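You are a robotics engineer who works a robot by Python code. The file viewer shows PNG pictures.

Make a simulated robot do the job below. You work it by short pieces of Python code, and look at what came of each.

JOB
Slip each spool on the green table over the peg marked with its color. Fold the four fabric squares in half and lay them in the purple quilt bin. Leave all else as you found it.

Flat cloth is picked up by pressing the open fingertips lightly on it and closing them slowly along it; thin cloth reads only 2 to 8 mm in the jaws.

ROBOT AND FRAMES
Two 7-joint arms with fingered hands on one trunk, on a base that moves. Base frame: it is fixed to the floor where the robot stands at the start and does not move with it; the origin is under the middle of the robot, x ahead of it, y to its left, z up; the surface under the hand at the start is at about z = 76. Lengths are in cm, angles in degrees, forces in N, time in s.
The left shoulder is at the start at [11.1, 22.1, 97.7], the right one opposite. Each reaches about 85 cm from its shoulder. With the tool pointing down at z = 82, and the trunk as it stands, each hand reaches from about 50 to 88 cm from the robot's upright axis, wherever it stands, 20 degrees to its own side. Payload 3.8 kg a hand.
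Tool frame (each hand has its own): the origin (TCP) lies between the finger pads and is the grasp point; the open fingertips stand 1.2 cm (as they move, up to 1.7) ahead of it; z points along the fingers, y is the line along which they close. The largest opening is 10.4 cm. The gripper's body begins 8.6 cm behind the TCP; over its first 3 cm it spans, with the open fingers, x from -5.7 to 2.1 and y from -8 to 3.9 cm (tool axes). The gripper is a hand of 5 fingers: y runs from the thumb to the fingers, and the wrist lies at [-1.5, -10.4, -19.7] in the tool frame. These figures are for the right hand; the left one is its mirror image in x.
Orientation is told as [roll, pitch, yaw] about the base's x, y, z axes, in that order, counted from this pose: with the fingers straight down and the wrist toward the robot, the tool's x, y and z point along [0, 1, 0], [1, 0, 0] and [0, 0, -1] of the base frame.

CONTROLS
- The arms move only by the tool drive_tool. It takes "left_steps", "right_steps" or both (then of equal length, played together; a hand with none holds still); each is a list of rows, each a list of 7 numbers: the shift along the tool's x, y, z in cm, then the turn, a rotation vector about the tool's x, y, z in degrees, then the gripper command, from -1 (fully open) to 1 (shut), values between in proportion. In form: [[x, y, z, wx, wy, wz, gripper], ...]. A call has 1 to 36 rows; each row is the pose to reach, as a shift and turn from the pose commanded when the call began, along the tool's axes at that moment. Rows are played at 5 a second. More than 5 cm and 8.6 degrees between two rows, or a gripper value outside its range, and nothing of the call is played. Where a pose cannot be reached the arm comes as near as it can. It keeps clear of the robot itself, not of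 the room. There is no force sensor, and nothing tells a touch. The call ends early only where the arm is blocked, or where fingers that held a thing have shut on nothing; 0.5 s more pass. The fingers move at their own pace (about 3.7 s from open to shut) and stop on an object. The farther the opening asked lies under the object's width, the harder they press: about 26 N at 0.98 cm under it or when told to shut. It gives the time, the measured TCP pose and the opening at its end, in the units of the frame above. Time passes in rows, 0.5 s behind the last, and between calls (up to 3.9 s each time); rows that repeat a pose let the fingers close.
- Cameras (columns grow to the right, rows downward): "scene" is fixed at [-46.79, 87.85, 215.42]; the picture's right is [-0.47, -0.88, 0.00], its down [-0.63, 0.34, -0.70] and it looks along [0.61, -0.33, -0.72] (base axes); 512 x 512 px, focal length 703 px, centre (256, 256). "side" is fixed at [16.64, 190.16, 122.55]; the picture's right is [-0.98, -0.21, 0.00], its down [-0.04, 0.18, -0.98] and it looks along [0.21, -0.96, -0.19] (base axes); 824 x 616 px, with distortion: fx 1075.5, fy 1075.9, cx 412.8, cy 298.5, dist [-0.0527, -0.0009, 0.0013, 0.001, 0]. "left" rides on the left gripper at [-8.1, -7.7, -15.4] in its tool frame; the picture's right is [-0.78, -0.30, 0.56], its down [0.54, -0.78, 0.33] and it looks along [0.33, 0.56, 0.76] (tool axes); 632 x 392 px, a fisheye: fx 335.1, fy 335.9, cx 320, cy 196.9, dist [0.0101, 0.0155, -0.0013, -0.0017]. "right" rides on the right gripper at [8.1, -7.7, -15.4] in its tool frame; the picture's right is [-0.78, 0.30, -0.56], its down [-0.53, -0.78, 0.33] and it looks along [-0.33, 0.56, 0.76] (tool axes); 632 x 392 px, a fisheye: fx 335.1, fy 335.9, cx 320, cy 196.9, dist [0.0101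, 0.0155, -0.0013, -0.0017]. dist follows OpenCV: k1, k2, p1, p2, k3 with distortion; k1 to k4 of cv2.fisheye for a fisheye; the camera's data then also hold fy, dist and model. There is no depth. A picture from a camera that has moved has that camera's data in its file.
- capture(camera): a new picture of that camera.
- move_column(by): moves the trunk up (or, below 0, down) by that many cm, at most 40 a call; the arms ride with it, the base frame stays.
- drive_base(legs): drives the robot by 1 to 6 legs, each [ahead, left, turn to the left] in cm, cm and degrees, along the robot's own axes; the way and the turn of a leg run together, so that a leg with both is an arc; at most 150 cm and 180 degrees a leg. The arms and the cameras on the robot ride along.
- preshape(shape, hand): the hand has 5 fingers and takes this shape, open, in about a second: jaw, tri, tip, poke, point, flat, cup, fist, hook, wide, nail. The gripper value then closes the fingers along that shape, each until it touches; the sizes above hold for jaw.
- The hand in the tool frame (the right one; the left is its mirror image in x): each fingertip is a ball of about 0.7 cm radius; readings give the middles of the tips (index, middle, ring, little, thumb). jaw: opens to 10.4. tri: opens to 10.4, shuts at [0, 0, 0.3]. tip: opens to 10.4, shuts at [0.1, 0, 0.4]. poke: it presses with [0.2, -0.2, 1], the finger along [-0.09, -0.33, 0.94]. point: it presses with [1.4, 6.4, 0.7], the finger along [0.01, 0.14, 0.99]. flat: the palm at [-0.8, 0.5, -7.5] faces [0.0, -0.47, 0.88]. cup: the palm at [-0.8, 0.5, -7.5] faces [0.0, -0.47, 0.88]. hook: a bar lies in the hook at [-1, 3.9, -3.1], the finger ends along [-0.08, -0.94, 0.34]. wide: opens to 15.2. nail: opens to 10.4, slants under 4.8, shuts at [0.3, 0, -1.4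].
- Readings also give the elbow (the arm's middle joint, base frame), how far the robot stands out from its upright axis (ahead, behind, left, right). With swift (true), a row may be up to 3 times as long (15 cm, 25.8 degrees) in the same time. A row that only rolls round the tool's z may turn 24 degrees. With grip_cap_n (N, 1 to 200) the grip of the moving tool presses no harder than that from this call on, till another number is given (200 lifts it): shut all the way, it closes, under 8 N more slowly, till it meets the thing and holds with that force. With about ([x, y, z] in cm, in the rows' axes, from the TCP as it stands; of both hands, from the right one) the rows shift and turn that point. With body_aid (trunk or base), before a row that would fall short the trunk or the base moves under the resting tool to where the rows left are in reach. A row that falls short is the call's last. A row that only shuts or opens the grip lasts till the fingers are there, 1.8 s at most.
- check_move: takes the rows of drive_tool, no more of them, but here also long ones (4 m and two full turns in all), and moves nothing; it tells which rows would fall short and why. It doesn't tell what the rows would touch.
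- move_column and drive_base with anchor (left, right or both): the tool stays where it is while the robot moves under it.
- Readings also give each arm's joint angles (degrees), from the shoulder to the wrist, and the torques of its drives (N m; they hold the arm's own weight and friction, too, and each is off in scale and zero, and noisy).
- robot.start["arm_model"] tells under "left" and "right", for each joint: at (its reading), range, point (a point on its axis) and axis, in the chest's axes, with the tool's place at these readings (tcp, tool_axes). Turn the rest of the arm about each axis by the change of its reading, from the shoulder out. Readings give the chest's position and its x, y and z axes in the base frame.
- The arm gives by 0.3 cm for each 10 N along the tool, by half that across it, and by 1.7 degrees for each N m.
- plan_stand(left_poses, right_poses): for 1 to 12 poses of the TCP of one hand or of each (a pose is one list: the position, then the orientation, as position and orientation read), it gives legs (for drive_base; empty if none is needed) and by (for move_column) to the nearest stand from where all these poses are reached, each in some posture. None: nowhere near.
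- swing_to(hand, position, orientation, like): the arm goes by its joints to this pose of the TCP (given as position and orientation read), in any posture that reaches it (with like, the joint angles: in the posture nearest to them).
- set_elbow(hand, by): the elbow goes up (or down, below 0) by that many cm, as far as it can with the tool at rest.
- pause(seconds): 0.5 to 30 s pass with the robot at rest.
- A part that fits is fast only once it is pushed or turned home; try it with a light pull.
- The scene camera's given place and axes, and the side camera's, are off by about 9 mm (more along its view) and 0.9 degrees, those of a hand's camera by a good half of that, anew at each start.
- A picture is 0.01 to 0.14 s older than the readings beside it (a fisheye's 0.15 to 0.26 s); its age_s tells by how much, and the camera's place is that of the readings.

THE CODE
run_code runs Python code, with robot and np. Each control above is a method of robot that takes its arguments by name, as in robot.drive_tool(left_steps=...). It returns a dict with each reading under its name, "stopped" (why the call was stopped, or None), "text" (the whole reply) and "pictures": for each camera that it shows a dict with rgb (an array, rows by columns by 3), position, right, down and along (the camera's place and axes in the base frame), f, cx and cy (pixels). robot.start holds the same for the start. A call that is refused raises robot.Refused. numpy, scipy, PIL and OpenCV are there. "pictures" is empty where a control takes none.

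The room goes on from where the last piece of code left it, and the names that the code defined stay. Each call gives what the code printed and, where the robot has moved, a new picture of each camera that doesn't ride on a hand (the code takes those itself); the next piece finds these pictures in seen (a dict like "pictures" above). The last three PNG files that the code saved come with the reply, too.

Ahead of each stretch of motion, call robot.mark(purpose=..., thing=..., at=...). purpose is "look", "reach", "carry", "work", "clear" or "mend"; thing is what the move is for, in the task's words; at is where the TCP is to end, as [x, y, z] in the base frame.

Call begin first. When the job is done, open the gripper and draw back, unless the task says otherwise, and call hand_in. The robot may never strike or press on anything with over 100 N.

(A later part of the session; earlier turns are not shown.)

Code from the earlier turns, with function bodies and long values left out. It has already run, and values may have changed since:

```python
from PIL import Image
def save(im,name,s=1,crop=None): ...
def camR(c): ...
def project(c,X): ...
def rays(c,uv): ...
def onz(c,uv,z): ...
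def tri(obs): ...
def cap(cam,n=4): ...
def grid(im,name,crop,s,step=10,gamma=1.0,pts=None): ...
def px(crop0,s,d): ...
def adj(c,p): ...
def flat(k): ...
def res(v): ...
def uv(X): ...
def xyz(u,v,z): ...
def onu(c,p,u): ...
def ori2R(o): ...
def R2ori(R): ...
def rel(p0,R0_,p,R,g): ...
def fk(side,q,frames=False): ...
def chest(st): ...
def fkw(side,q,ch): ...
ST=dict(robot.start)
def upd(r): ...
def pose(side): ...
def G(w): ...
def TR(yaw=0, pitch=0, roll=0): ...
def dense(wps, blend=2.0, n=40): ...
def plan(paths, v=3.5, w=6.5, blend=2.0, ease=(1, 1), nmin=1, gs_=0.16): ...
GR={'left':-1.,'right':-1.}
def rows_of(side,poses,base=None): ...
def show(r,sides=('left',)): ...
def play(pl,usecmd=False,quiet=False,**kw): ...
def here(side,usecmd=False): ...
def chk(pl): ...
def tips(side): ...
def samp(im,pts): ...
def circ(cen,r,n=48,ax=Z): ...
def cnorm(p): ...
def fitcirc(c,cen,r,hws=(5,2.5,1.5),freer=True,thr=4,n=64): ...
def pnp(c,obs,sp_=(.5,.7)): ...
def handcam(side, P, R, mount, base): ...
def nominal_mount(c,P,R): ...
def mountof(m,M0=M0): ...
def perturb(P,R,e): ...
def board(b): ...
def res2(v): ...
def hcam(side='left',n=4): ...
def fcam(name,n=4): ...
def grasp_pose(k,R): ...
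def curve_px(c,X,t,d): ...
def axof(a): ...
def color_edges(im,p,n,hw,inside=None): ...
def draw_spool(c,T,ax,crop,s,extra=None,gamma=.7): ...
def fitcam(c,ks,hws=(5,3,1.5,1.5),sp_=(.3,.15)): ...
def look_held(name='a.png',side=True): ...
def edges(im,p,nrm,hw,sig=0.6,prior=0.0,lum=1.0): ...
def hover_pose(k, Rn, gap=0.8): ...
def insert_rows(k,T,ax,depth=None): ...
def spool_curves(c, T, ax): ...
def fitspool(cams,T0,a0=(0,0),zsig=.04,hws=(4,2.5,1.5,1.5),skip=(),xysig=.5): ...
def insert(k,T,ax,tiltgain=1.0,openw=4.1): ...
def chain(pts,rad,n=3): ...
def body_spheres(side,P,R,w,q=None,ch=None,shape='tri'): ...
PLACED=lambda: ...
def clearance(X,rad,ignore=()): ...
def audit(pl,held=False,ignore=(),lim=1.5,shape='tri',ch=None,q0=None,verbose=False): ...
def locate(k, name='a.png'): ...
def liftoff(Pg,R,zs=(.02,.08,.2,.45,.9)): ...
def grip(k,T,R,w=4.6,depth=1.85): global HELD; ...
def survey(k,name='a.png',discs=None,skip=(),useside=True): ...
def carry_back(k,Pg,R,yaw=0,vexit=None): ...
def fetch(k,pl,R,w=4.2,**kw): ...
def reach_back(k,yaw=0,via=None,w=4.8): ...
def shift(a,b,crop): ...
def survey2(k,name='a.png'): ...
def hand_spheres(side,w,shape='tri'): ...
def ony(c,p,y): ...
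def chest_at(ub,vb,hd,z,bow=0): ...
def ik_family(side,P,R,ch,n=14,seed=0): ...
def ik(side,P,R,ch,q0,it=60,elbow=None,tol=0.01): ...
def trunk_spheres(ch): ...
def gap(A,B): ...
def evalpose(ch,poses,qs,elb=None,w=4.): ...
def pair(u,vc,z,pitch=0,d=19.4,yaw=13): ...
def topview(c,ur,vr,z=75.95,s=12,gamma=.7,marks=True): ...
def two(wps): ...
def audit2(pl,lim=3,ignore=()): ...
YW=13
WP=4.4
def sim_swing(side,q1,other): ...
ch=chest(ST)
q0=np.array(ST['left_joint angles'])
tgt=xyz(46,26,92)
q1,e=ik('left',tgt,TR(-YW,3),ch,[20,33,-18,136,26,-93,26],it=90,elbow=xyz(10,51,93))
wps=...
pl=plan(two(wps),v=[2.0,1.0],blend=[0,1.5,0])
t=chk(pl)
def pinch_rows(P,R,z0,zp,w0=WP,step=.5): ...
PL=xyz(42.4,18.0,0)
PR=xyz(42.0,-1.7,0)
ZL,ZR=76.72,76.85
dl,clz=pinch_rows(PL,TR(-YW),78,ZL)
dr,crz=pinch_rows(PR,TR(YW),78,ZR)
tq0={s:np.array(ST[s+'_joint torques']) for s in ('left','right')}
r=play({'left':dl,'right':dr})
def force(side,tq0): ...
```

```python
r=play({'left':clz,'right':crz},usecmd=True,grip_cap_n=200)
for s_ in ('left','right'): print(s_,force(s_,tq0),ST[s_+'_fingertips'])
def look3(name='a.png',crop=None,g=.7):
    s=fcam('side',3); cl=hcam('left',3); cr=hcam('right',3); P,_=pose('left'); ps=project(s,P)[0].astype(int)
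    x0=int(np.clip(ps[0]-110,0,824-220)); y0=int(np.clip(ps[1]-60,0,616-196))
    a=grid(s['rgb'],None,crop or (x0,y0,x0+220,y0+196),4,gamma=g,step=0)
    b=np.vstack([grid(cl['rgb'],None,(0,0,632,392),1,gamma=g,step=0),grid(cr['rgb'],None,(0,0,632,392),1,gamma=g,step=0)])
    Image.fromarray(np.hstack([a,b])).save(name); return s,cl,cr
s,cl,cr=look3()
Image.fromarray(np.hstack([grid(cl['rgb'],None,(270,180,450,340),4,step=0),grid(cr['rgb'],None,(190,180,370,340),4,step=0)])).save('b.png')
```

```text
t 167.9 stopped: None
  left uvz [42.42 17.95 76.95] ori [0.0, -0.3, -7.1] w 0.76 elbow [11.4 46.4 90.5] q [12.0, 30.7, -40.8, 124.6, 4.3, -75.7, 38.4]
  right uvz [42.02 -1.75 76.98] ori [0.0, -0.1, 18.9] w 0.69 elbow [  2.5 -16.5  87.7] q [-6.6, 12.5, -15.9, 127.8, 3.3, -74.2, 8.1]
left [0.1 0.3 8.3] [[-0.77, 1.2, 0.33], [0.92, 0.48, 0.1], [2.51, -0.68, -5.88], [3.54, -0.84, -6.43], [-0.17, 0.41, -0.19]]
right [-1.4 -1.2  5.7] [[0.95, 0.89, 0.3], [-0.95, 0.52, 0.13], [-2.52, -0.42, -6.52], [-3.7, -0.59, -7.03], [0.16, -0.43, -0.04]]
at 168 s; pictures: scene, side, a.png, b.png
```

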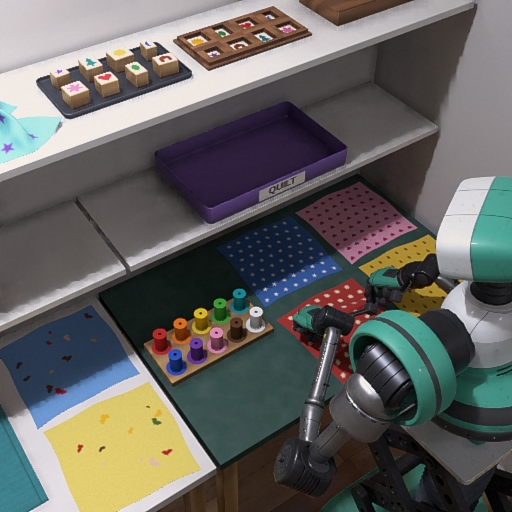

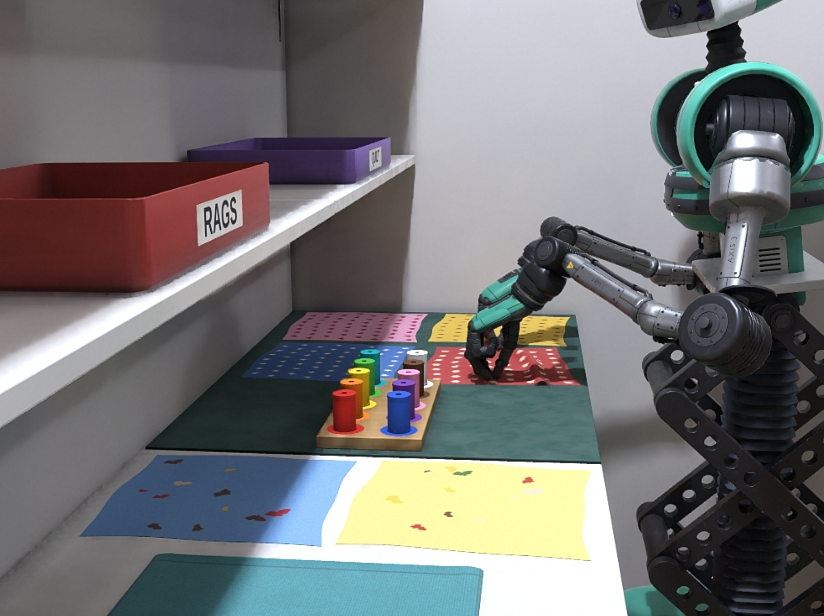

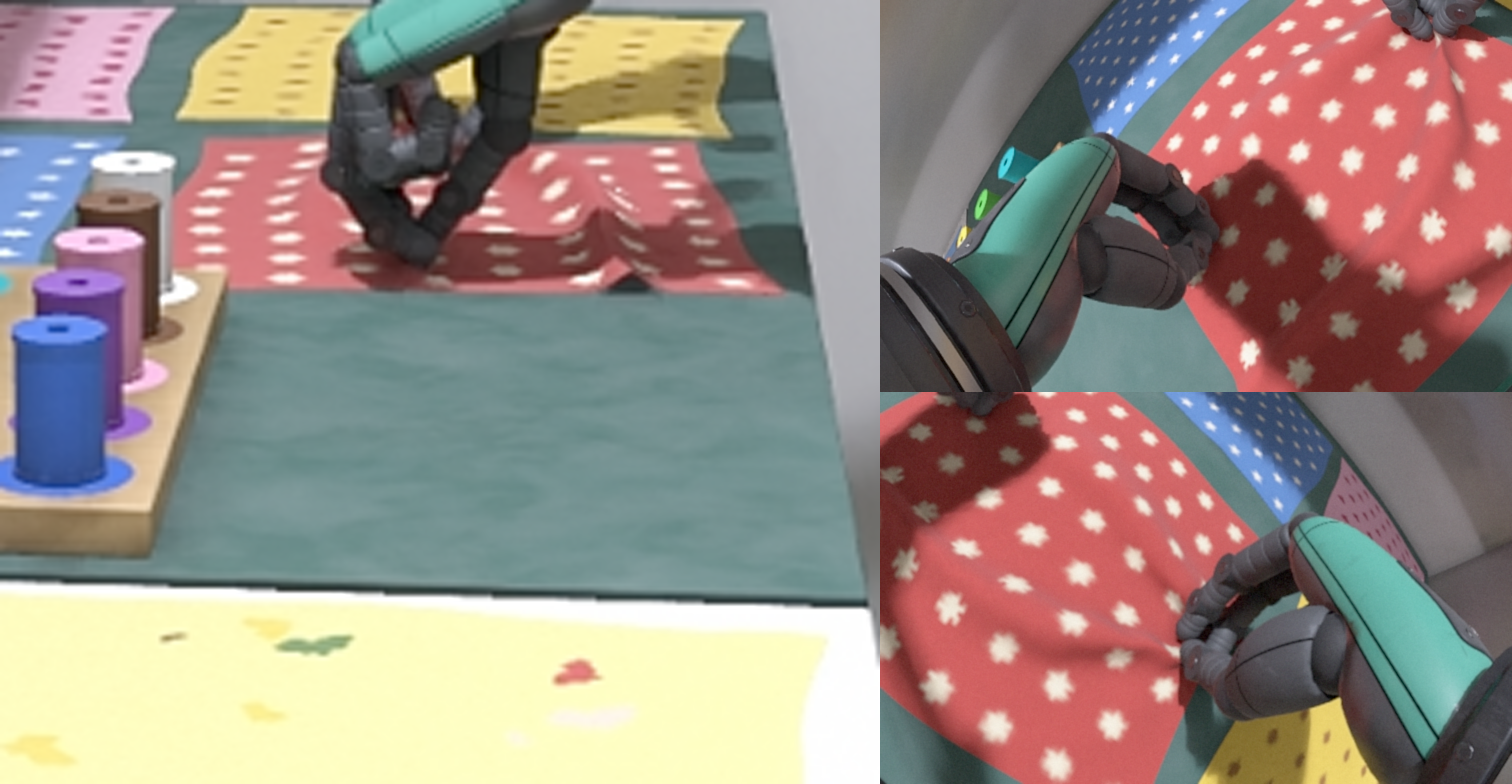

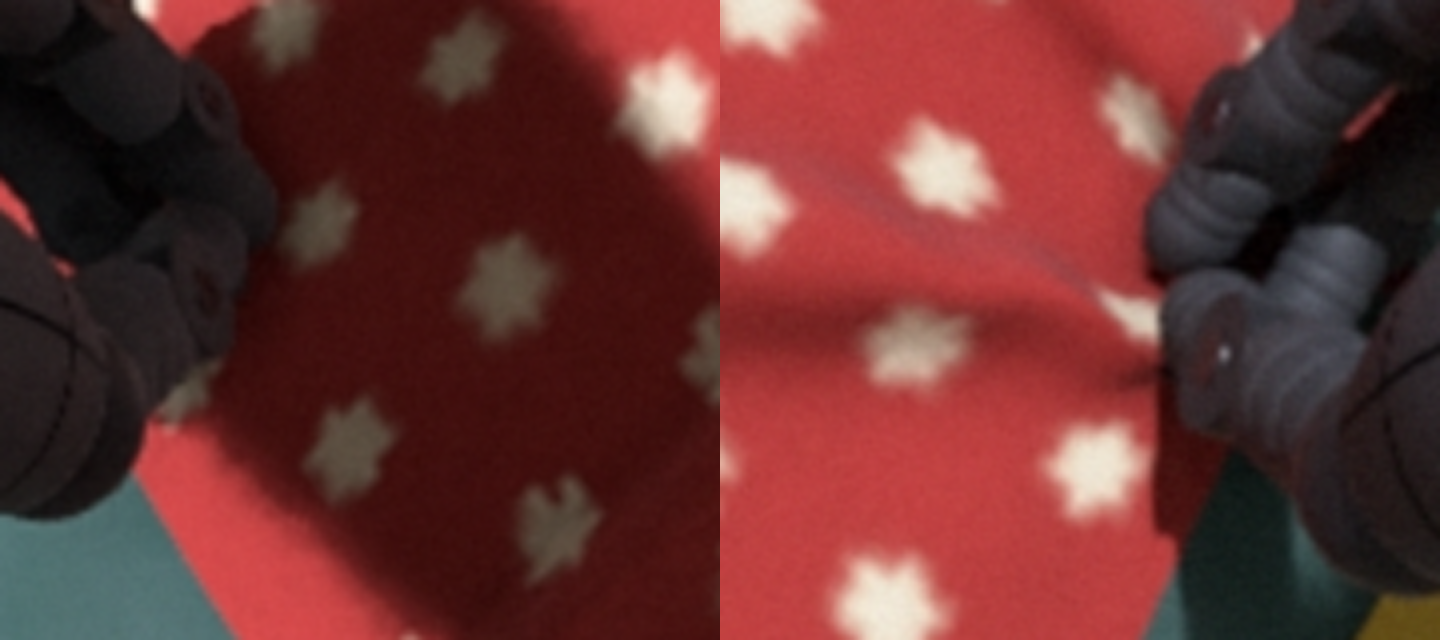

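```python
robot.mark(purpose='work',thing='red fabric square',at=(PL+[0,0,90]).tolist())
r=play({'left':[(PL+[0,0,z],TR(-YW),1.) for z in (77.1,77.6,78.4,79.4)],'right':[(PR+[0,0,z],TR(YW),1.) for z in (77.1,77.6,78.4,79.4)]},usecmd=True)
for s_ in ('left','right'): print(s_,ST[s_+'_fingertips'])
s,cl,cr=look3()
Image.fromarray(np.hstack([grid(cl['rgb'],None,(270,180,450,340),4,step=0,gamma=.6),grid(cr['rgb'],None,(190,180,370,340),4,step=0,gamma=.6)])).save('b.png')
```

```text
time_s: 169.1
left_position: [40.23, 22.32, 78.01]
left_orientation: [0.1, 0.0, -7.2]
left_grip_width: 0.0
left_shape: tri
left_fingertips: [[-1.03, 0.31, 0.37], [0.74, 0.49, 0.35], [2.52, -0.74, -5.73], [3.73, -0.79, -6.36], [0.01, -0.04, 0.29]]
left_joint angles: [12.6, 30.6, -40.3, 126.0, 5.1, -77.9, 37.9]
left_joint torques: [9.74, 0.51, 2.86, 9.47, -0.24, 0.61, 0.02]
left_elbow: [6.79, 47.31, 90.5]
right_position: [41.93, 2.7, 78.01]
right_orientation: [0.0, -0.1, 19.4]
right_grip_width: 0.0
right_shape: tri
right_fingertips: [[1.16, 0.72, 0.5], [-0.82, -0.54, 0.16], [-2.51, -0.58, -5.47]
t 169.1 stopped: stopped in row 3 (left hand): the held thing left the tool; the commanded pose is now the measured one
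  left uvz [42.34 17.99 78.01] ori [0.1, 0.0, -7.2] w 0.0 elbow [11.7 46.3 90.5] q [12.6, 30.6, -40.3, 126.0, 5.1, -77.9, 37.9]
  right uvz [41.98 -1.7  78.01] ori [0.0, -0.1, 19.4] w 0.0 elbow [  2.8 -16.7  87.7] q [-5.9, 12.7, -15.8, 129.2, 4.0, -76.1, 7.8]
left [[-1.03, 0.31, 0.37], [0.74, 0.49, 0.35], [2.52, -0.74, -5.73], [3.73, -0.79, -6.36], [0.01, -0.04, 0.29]]
right [[1.16, 0.72, 0.5], [-0.82, -0.54, 0.16], [-2.51, -0.58, -5.47], [-3.6, -0.82, -6.22], [0.33, 0.31, 0.15]]
at 169 s; pictures: scene, side, a.png, b.png
```

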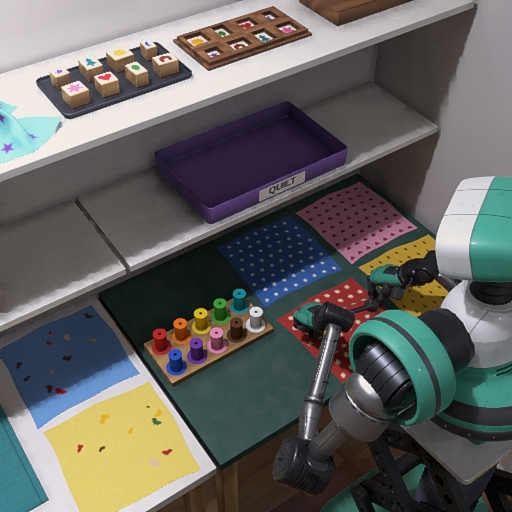

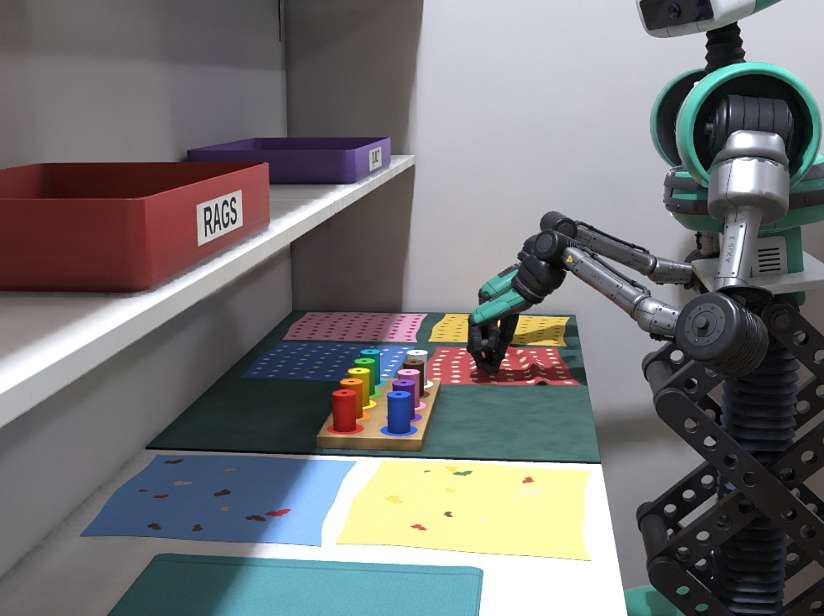

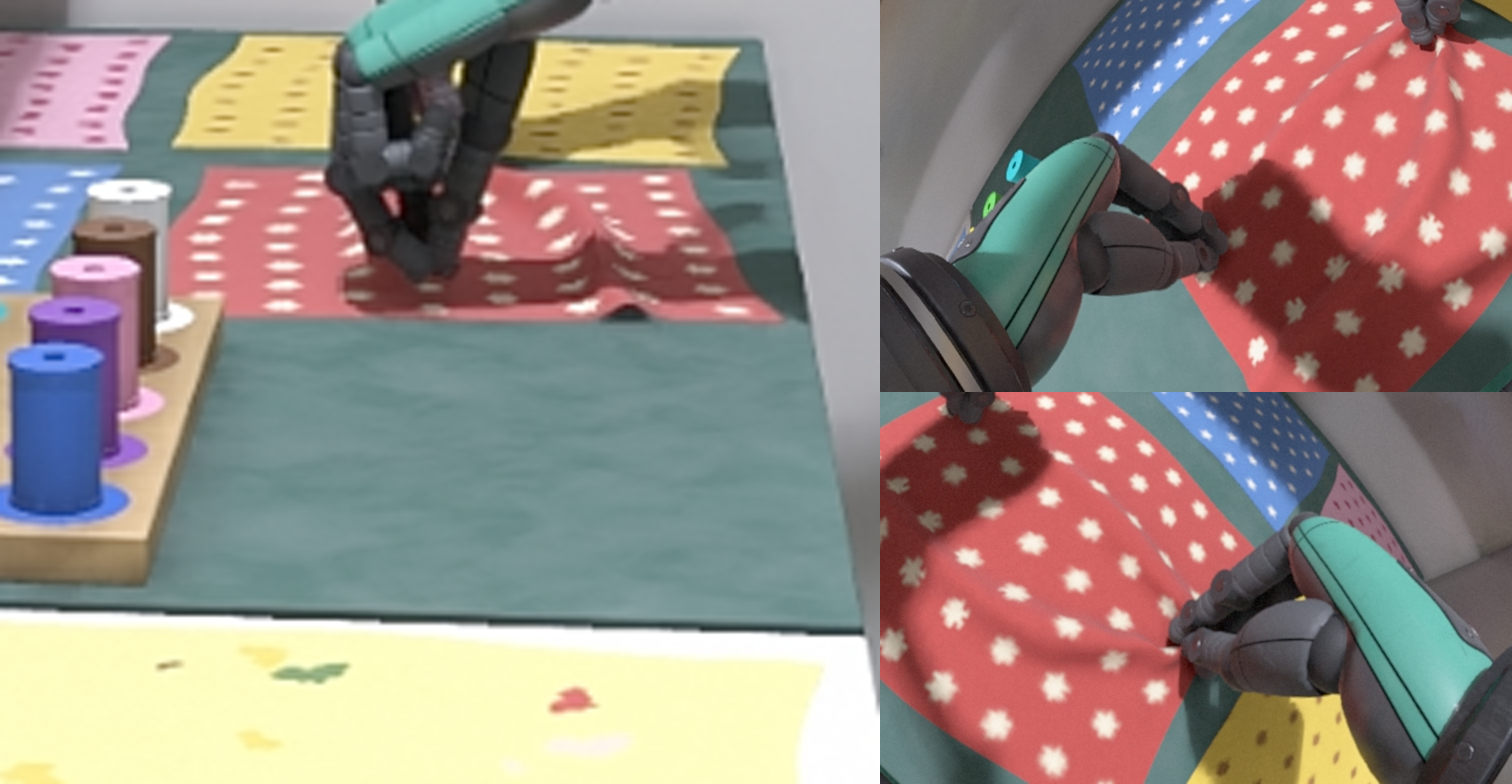

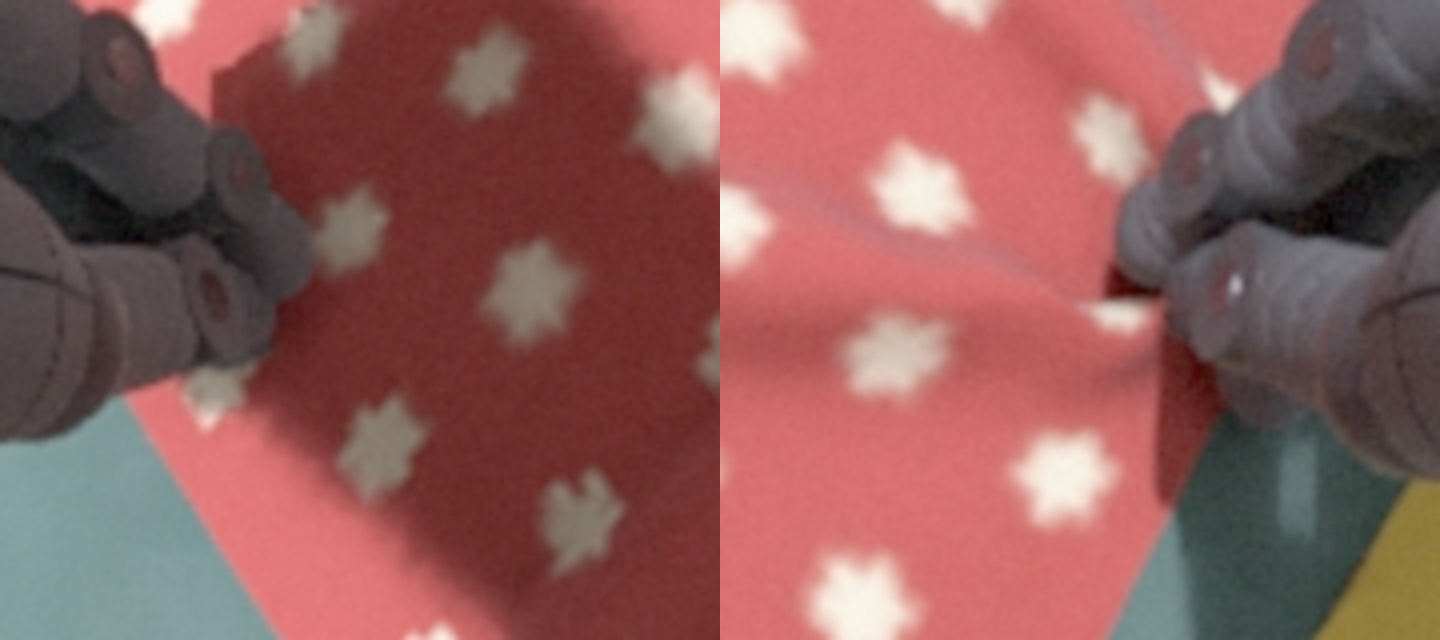

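```python
cl=hcam('left',8); cr=hcam('right',8); sc=fcam('scene',8); s=fcam('side',8)
Image.fromarray(np.hstack([topview(cl,(26,60),(-8,26),s=20),topview(cr,(26,60),(-12,22),s=20)])).save('a.png')
Image.fromarray(np.hstack([grid(cl['rgb'],None,(480,0,632,130),6,step=0,gamma=.6),grid(sc['rgb'],None,(325,260,405,338),10,step=0,gamma=.6)])).save('b.png')
```

```text
at 170 s; pictures: a.png, b.png
```

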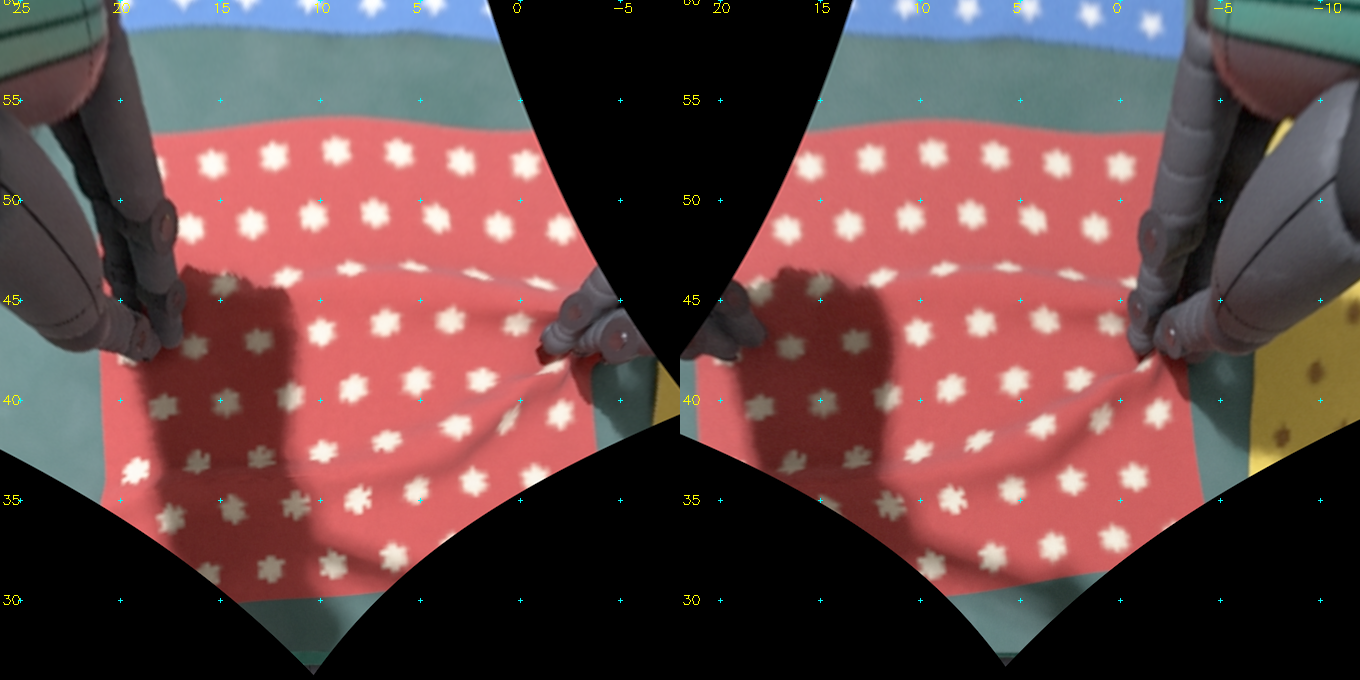

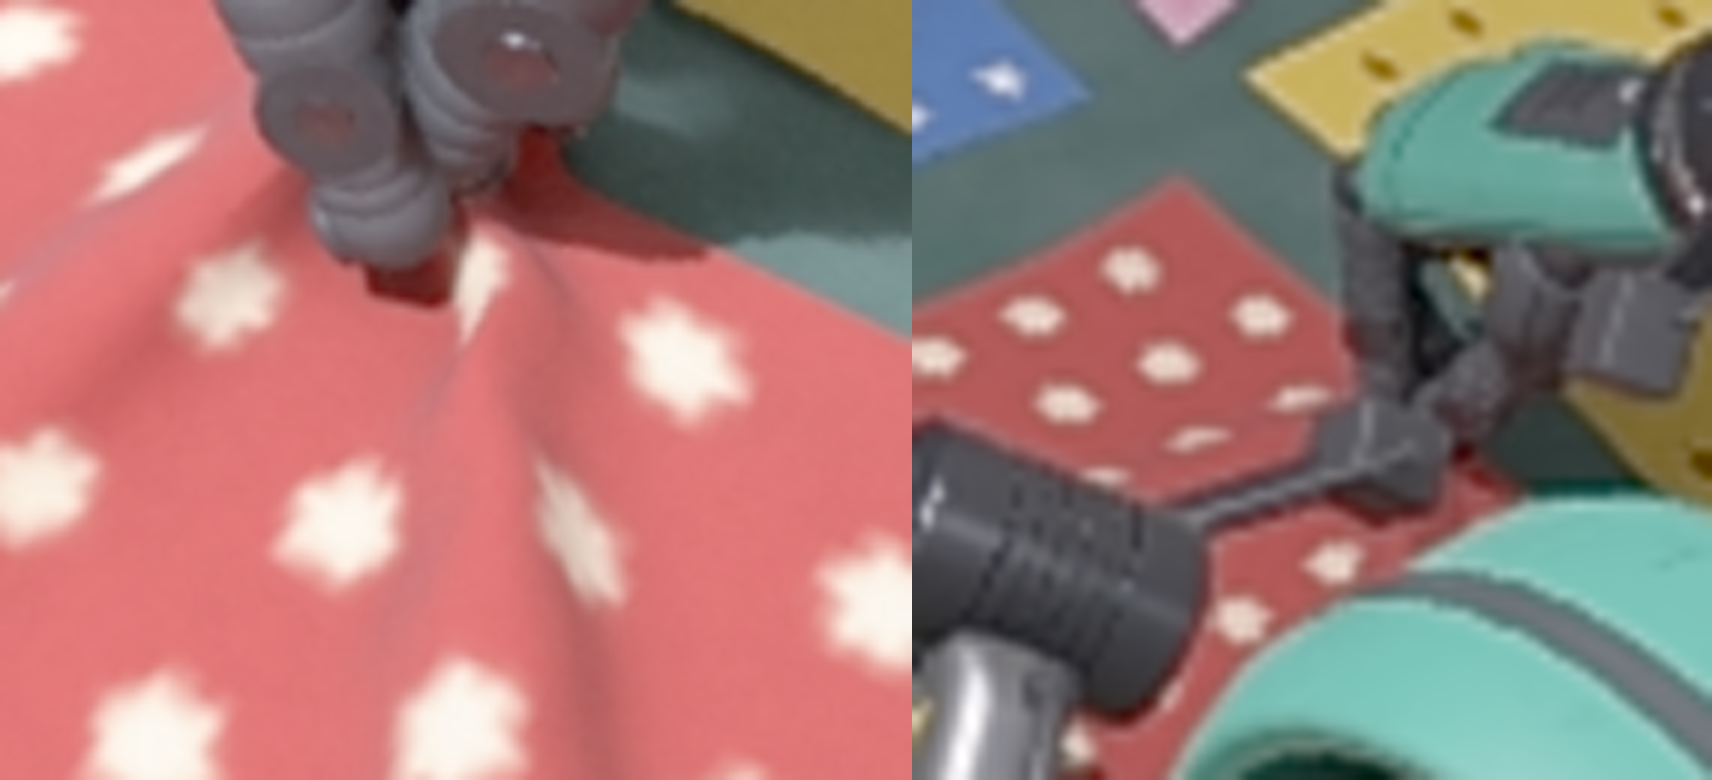

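```python
robot.mark(purpose='mend',thing='red fabric square',at=(PL+[0,0,77]).tolist())
r=upd(robot.preshape(shape='jaw',hand='right')); r=upd(robot.preshape(shape='jaw',hand='left')); GR['left']=GR['right']=-1.
show(r,('left','right'))
for s_ in ('left','right'): print(s_,ST[s_+'_fingertips'])
cl=hcam('left',4); cr=hcam('right',4); s=fcam('side',4)
Image.fromarray(np.hstack([topview(cl,(26,60),(-8,26),s=20),topview(cr,(26,60),(-12,22),s=20)])).save('a.png')
grid(s['rgb'],'b.png',(410,320,590,400),8,gamma=.6)
```

```text
t 171.7 stopped: None
  left uvz [42.36 18.   78.  ] ori [0.0, 0.0, -7.2] w 9.79 elbow [11.7 46.3 90.5] q [12.6, 30.6, -40.3, 125.9, 5.2, -77.9, 37.9]
  right uvz [41.99 -1.69 77.98] ori [0.0, -0.1, 19.4] w 9.9 elbow [  2.8 -16.7  87.7] q [-5.9, 12.7, -15.8, 129.2, 4.0, -76.0, 7.8]
left [[-0.84, 5.35, 0.37], [1.15, 5.43, 0.63], [2.77, 5.49, 0.12], [4.31, 4.77, -1.41], [-0.06, -5.82, 0.22]]
right [[0.6, 5.72, 0.35], [-1.18, 5.92, 0.46], [-2.7, 5.9, -0.02], [-4.31, 5.72, -1.88], [-0.01, -5.87, 0.13]]
at 172 s; pictures: scene, side, a.png, b.png
```

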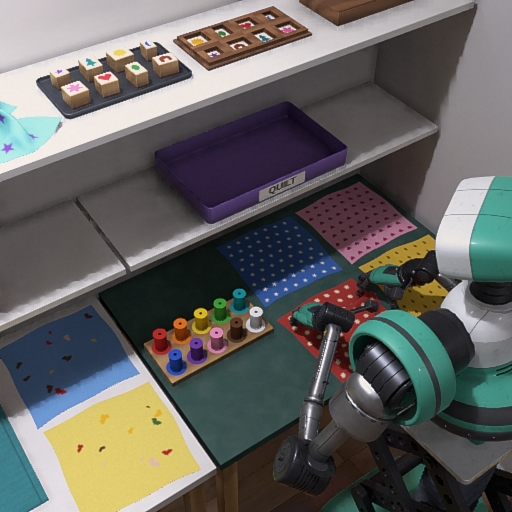

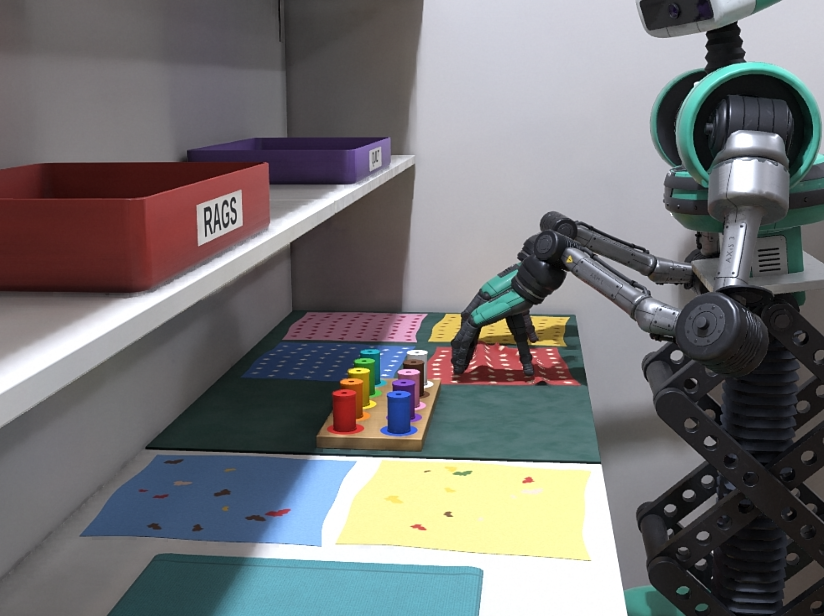

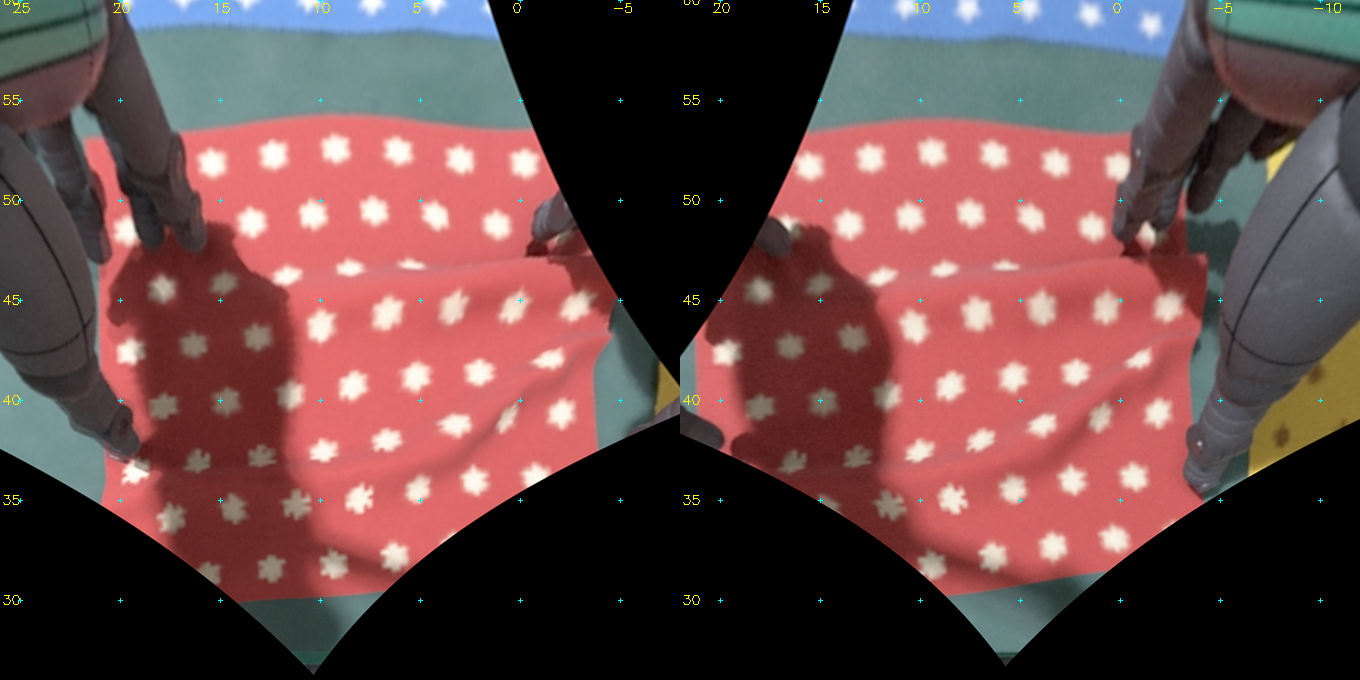

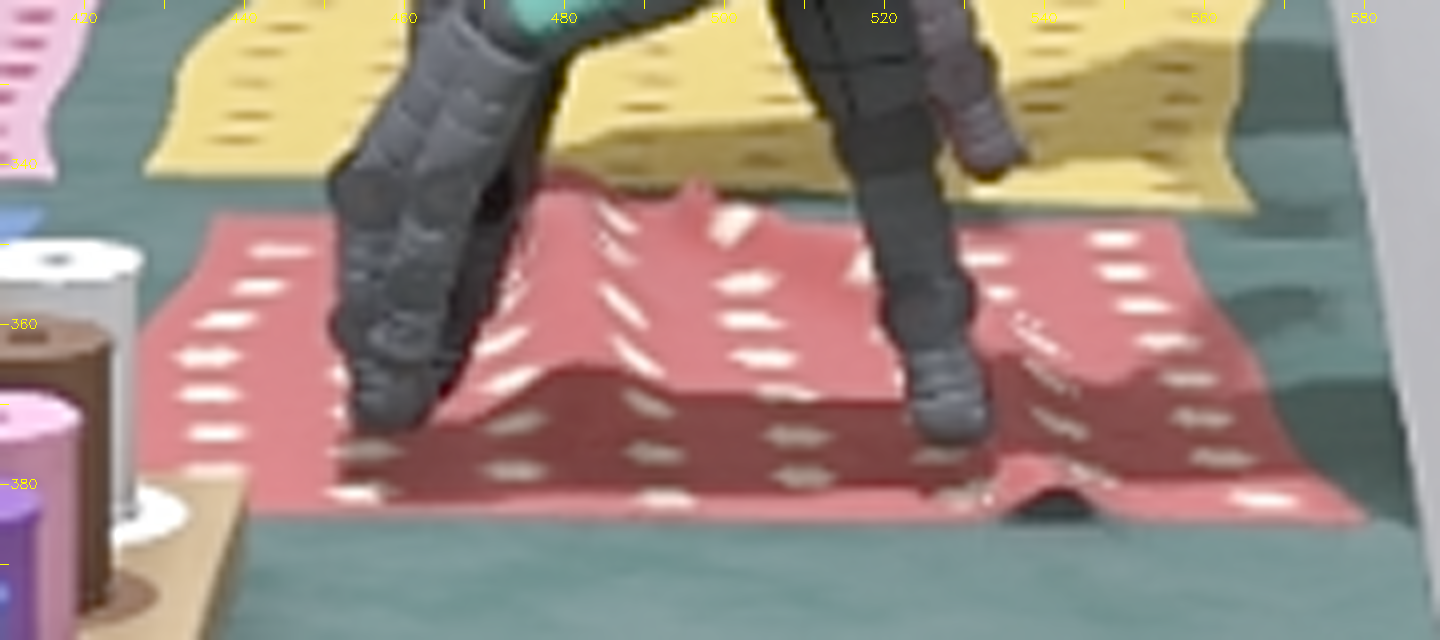

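```python
PL=xyz(41.2,18.2,0); PR=xyz(42.6,-1.3,0); RL,RR=TR(-YW,1),TR(YW,1); ZP=76.62
def rows_press(P,R,zs,w): return [(np.r_[P[:2],z],R,G(w)) for z in zs]
def rows_close(P,R,z,w0,n): return [(np.r_[P[:2],z],R,G(w)) for w in np.linspace(w0,1.3,n+1)[1:]]
r=play({'left':rows_press(PL,RL,(78.3,78.3,78.1,77.8,77.5,77.1,76.8,ZP),7.4),'right':rows_press(PR,RR,(78.6,78.6,78.4,78.1,77.7,77.2,76.8,ZP),7.1)})
for s_ in ('left','right'): print(s_,force(s_,tq0),ST[s_+'_fingertips'])
r=play({'left':rows_close(PL,RL,ZP,7.4,13),'right':rows_close(PR,RR,ZP,7.1,13)},usecmd=True)
for s_ in ('left','right'): print(s_,force(s_,tq0),ST[s_+'_fingertips'])
s,cl,cr=look3()
Image.fromarray(np.hstack([grid(cl['rgb'],None,(270,180,450,340),4,step=0,gamma=.6),grid(cr['rgb'],None,(190,180,370,340),4,step=0,gamma=.6)])).save('b.png')
```

```text
t 173.8 stopped: None
  left uvz [41.2  18.18 77.05] ori [0.0, -0.7, -7.2] w 7.35 elbow [10.5 46.9 90.6] q [9.8, 31.9, -40.8, 126.9, 2.9, -75.6, 39.1]
  right uvz [42.73 -1.24 77.07] ori [0.0, -0.7, 18.9] w 7.04 elbow [  3.1 -16.3  87.6] q [-5.3, 12.0, -16.6, 126.7, 2.8, -73.8, 8.4]
left [-1.6  0.9 11.6] [[-0.61, 4.35, 0.42], [1.13, 4.47, 0.38], [2.68, 4.49, 0.05], [4.31, 4.5, -1.4], [-0.03, -4.51, 0.3]]
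right [ 0.3  0.9 10.4] [[0.58, 4.17, 0.36], [-1.09, 4.33, 0.34], [-2.71, 4.29, -0.03], [-4.29, 4.34, -1.32], [-0.05, -4.19, 0.25]]
t 180.1 stopped: None
  left uvz [41.28 18.13 76.94] ori [0.0, -1.6, -7.1] w 1.13 elbow [10.2 47.  90.6] q [9.3, 32.1, -40.9, 127.0, 2.0, -74.4, 39.5]
  right uvz [42.73 -1.23 76.93] ori [0.0, -1.5, 18.8] w 1.25 elbow [  2.7 -16.4  87.7] q [-6.1, 12.2, -16.5, 126.9, 2.5, -72.4, 8.5]
left [ 2.1 -1.1  7.8] [[-0.59, 1.09, 0.29], [1.14, 1.28, 0.32], [2.61, 1.06, -0.05], [4.3, 1.22, -1.14], [-0.14, -0.16, -0.11]]
right [3.6 1.2 6.2] [[0.58, 1.33, 0.3], [-1.08, 1.16, 0.32], [-2.72, 1.01, 0.0], [-4.27, 1.2, -1.2], [0.08, -0.47, -0.01]]
at 180 s; pictures: scene, side, a.png, b.png
```

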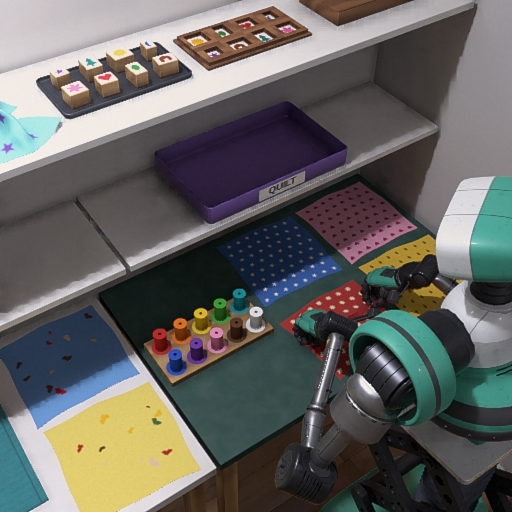

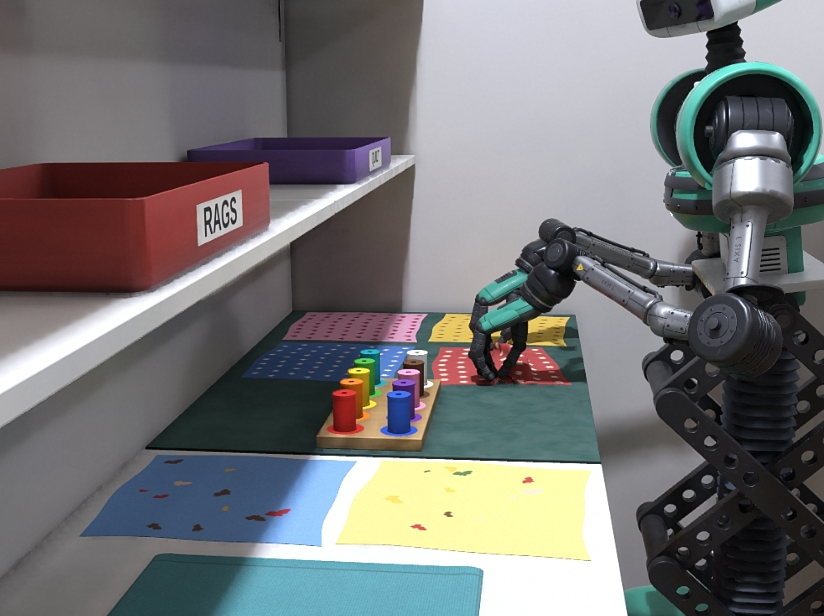

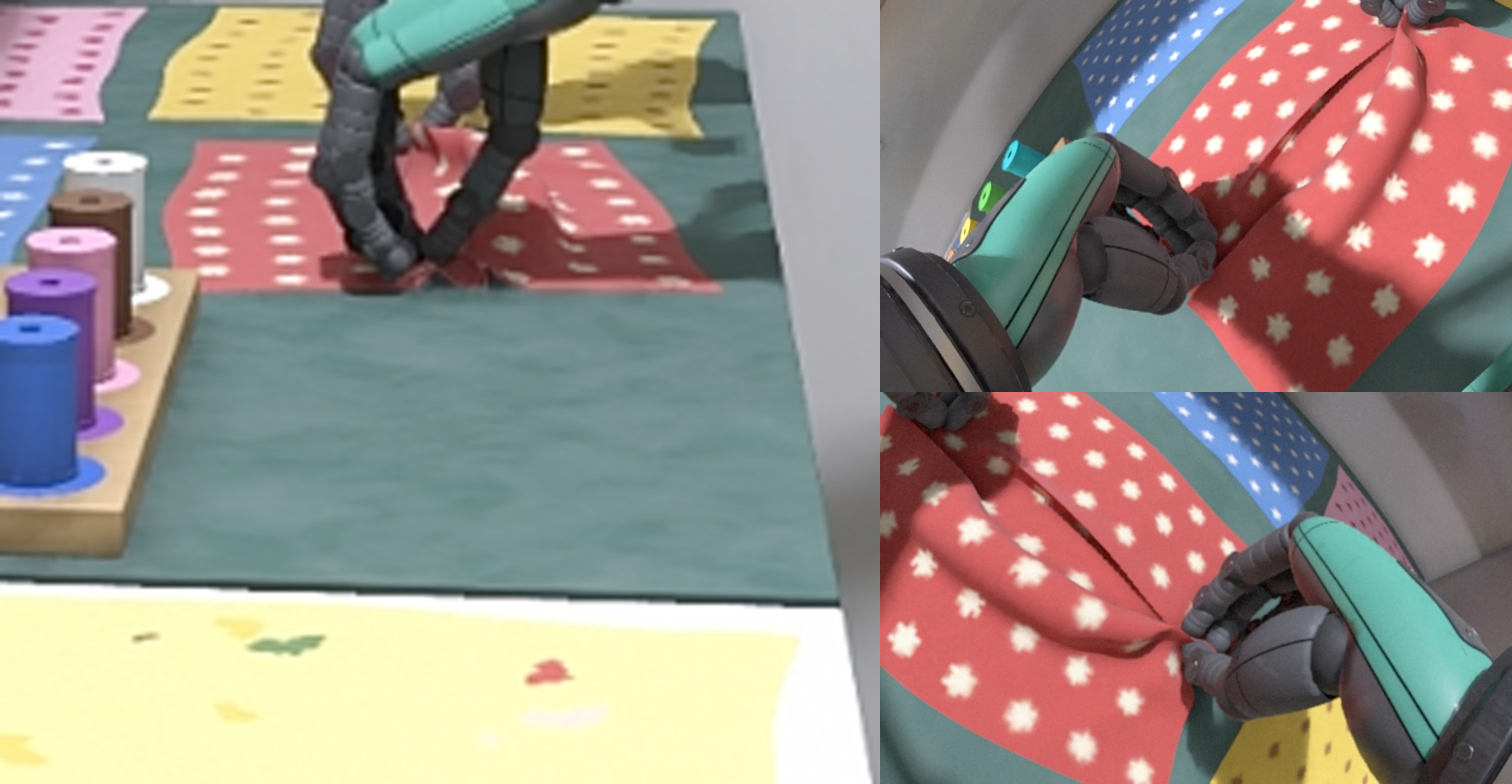

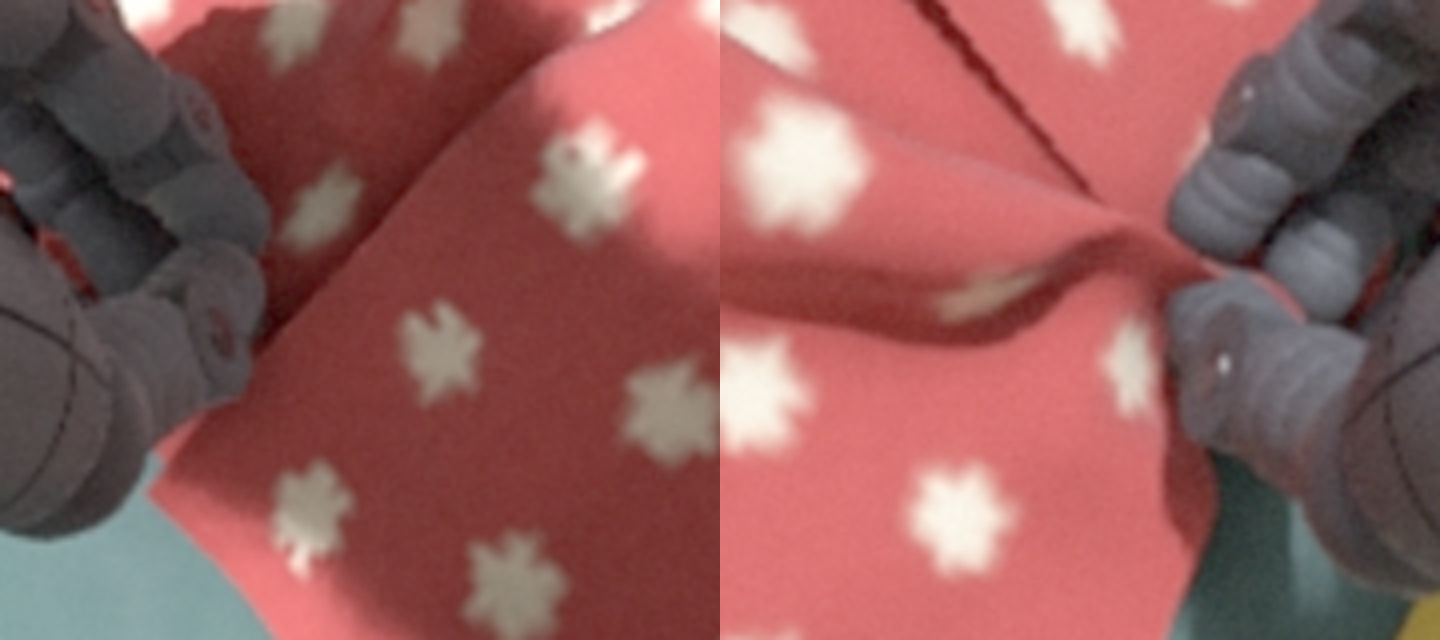

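```python
zs=(ZP,76.75,76.9,77.1,77.5,78.1,79.0)
r=play({'left':[(np.r_[PL[:2],z],RL,1.) for z in zs],'right':[(np.r_[PR[:2],z],RR,1.) for z in zs]},usecmd=True,grip_cap_n=12)
for s_ in ('left','right'): print(s_,ST[s_+'_fingertips'])
s,cl,cr=look3()
Image.fromarray(np.hstack([grid(cl['rgb'],None,(270,180,450,340),4,step=0,gamma=.6),grid(cr['rgb'],None,(190,180,370,340),4,step=0,gamma=.6)])).save('b.png')
```

```text
time_s: 182.6
left_position: [39.02, 22.43, 79.01]
left_orientation: [0.1, -1.1, -7.2]
left_grip_width: 0.0
left_shape: jaw
left_fingertips: [[-0.61, 0.44, 0.38], [1.06, 0.51, 0.33], [2.73, 0.28, 0.15], [4.25, 0.55, -1.19], [0.01, -0.37, 0.3]]
left_joint angles: [10.5, 31.9, -40.0, 129.7, 3.7, -78.6, 38.7]
left_joint torques: [9.0, 0.69, 2.62, 9.2, -0.25, 0.56, 0.02]
left_elbow: [5.79, 47.79, 90.7]
right_position: [42.51, 3.15, 78.98]
right_orientation: [0.0, -1.0, 18.9]
right_grip_width: 0.81
right_shape: jaw
right_fingertips: [[0.61, 1.21, 0.36], [-1.11, 0.95, 0.29], [-2.7, 0.61, 0.02], [-4.
t 182.6 stopped: stopped in row 7 (left hand): the held thing left the tool; the commanded pose is now the measured one
  left uvz [41.15 18.23 79.01] ori [0.1, -1.1, -7.2] w 0.0 elbow [10.8 46.9 90.7] q [10.5, 31.9, -40.0, 129.7, 3.7, -78.6, 38.7]
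  right uvz [42.61 -1.31 78.98] ori [0.0, -1.0, 18.9] w 0.81 elbow [  3.4 -16.4  87.6] q [-4.6, 12.0, -16.4, 129.6, 3.1, -77.0, 8.4]
left [[-0.61, 0.44, 0.38], [1.06, 0.51, 0.33], [2.73, 0.28, 0.15], [4.25, 0.55, -1.19], [0.01, -0.37, 0.3]]
right [[0.61, 1.21, 0.36], [-1.11, 0.95, 0.29], [-2.7, 0.61, 0.02], [-4.3, 0.9, -1.25], [0.14, -0.19, -0.04]]
at 183 s; pictures: scene, side, a.png, b.png
```

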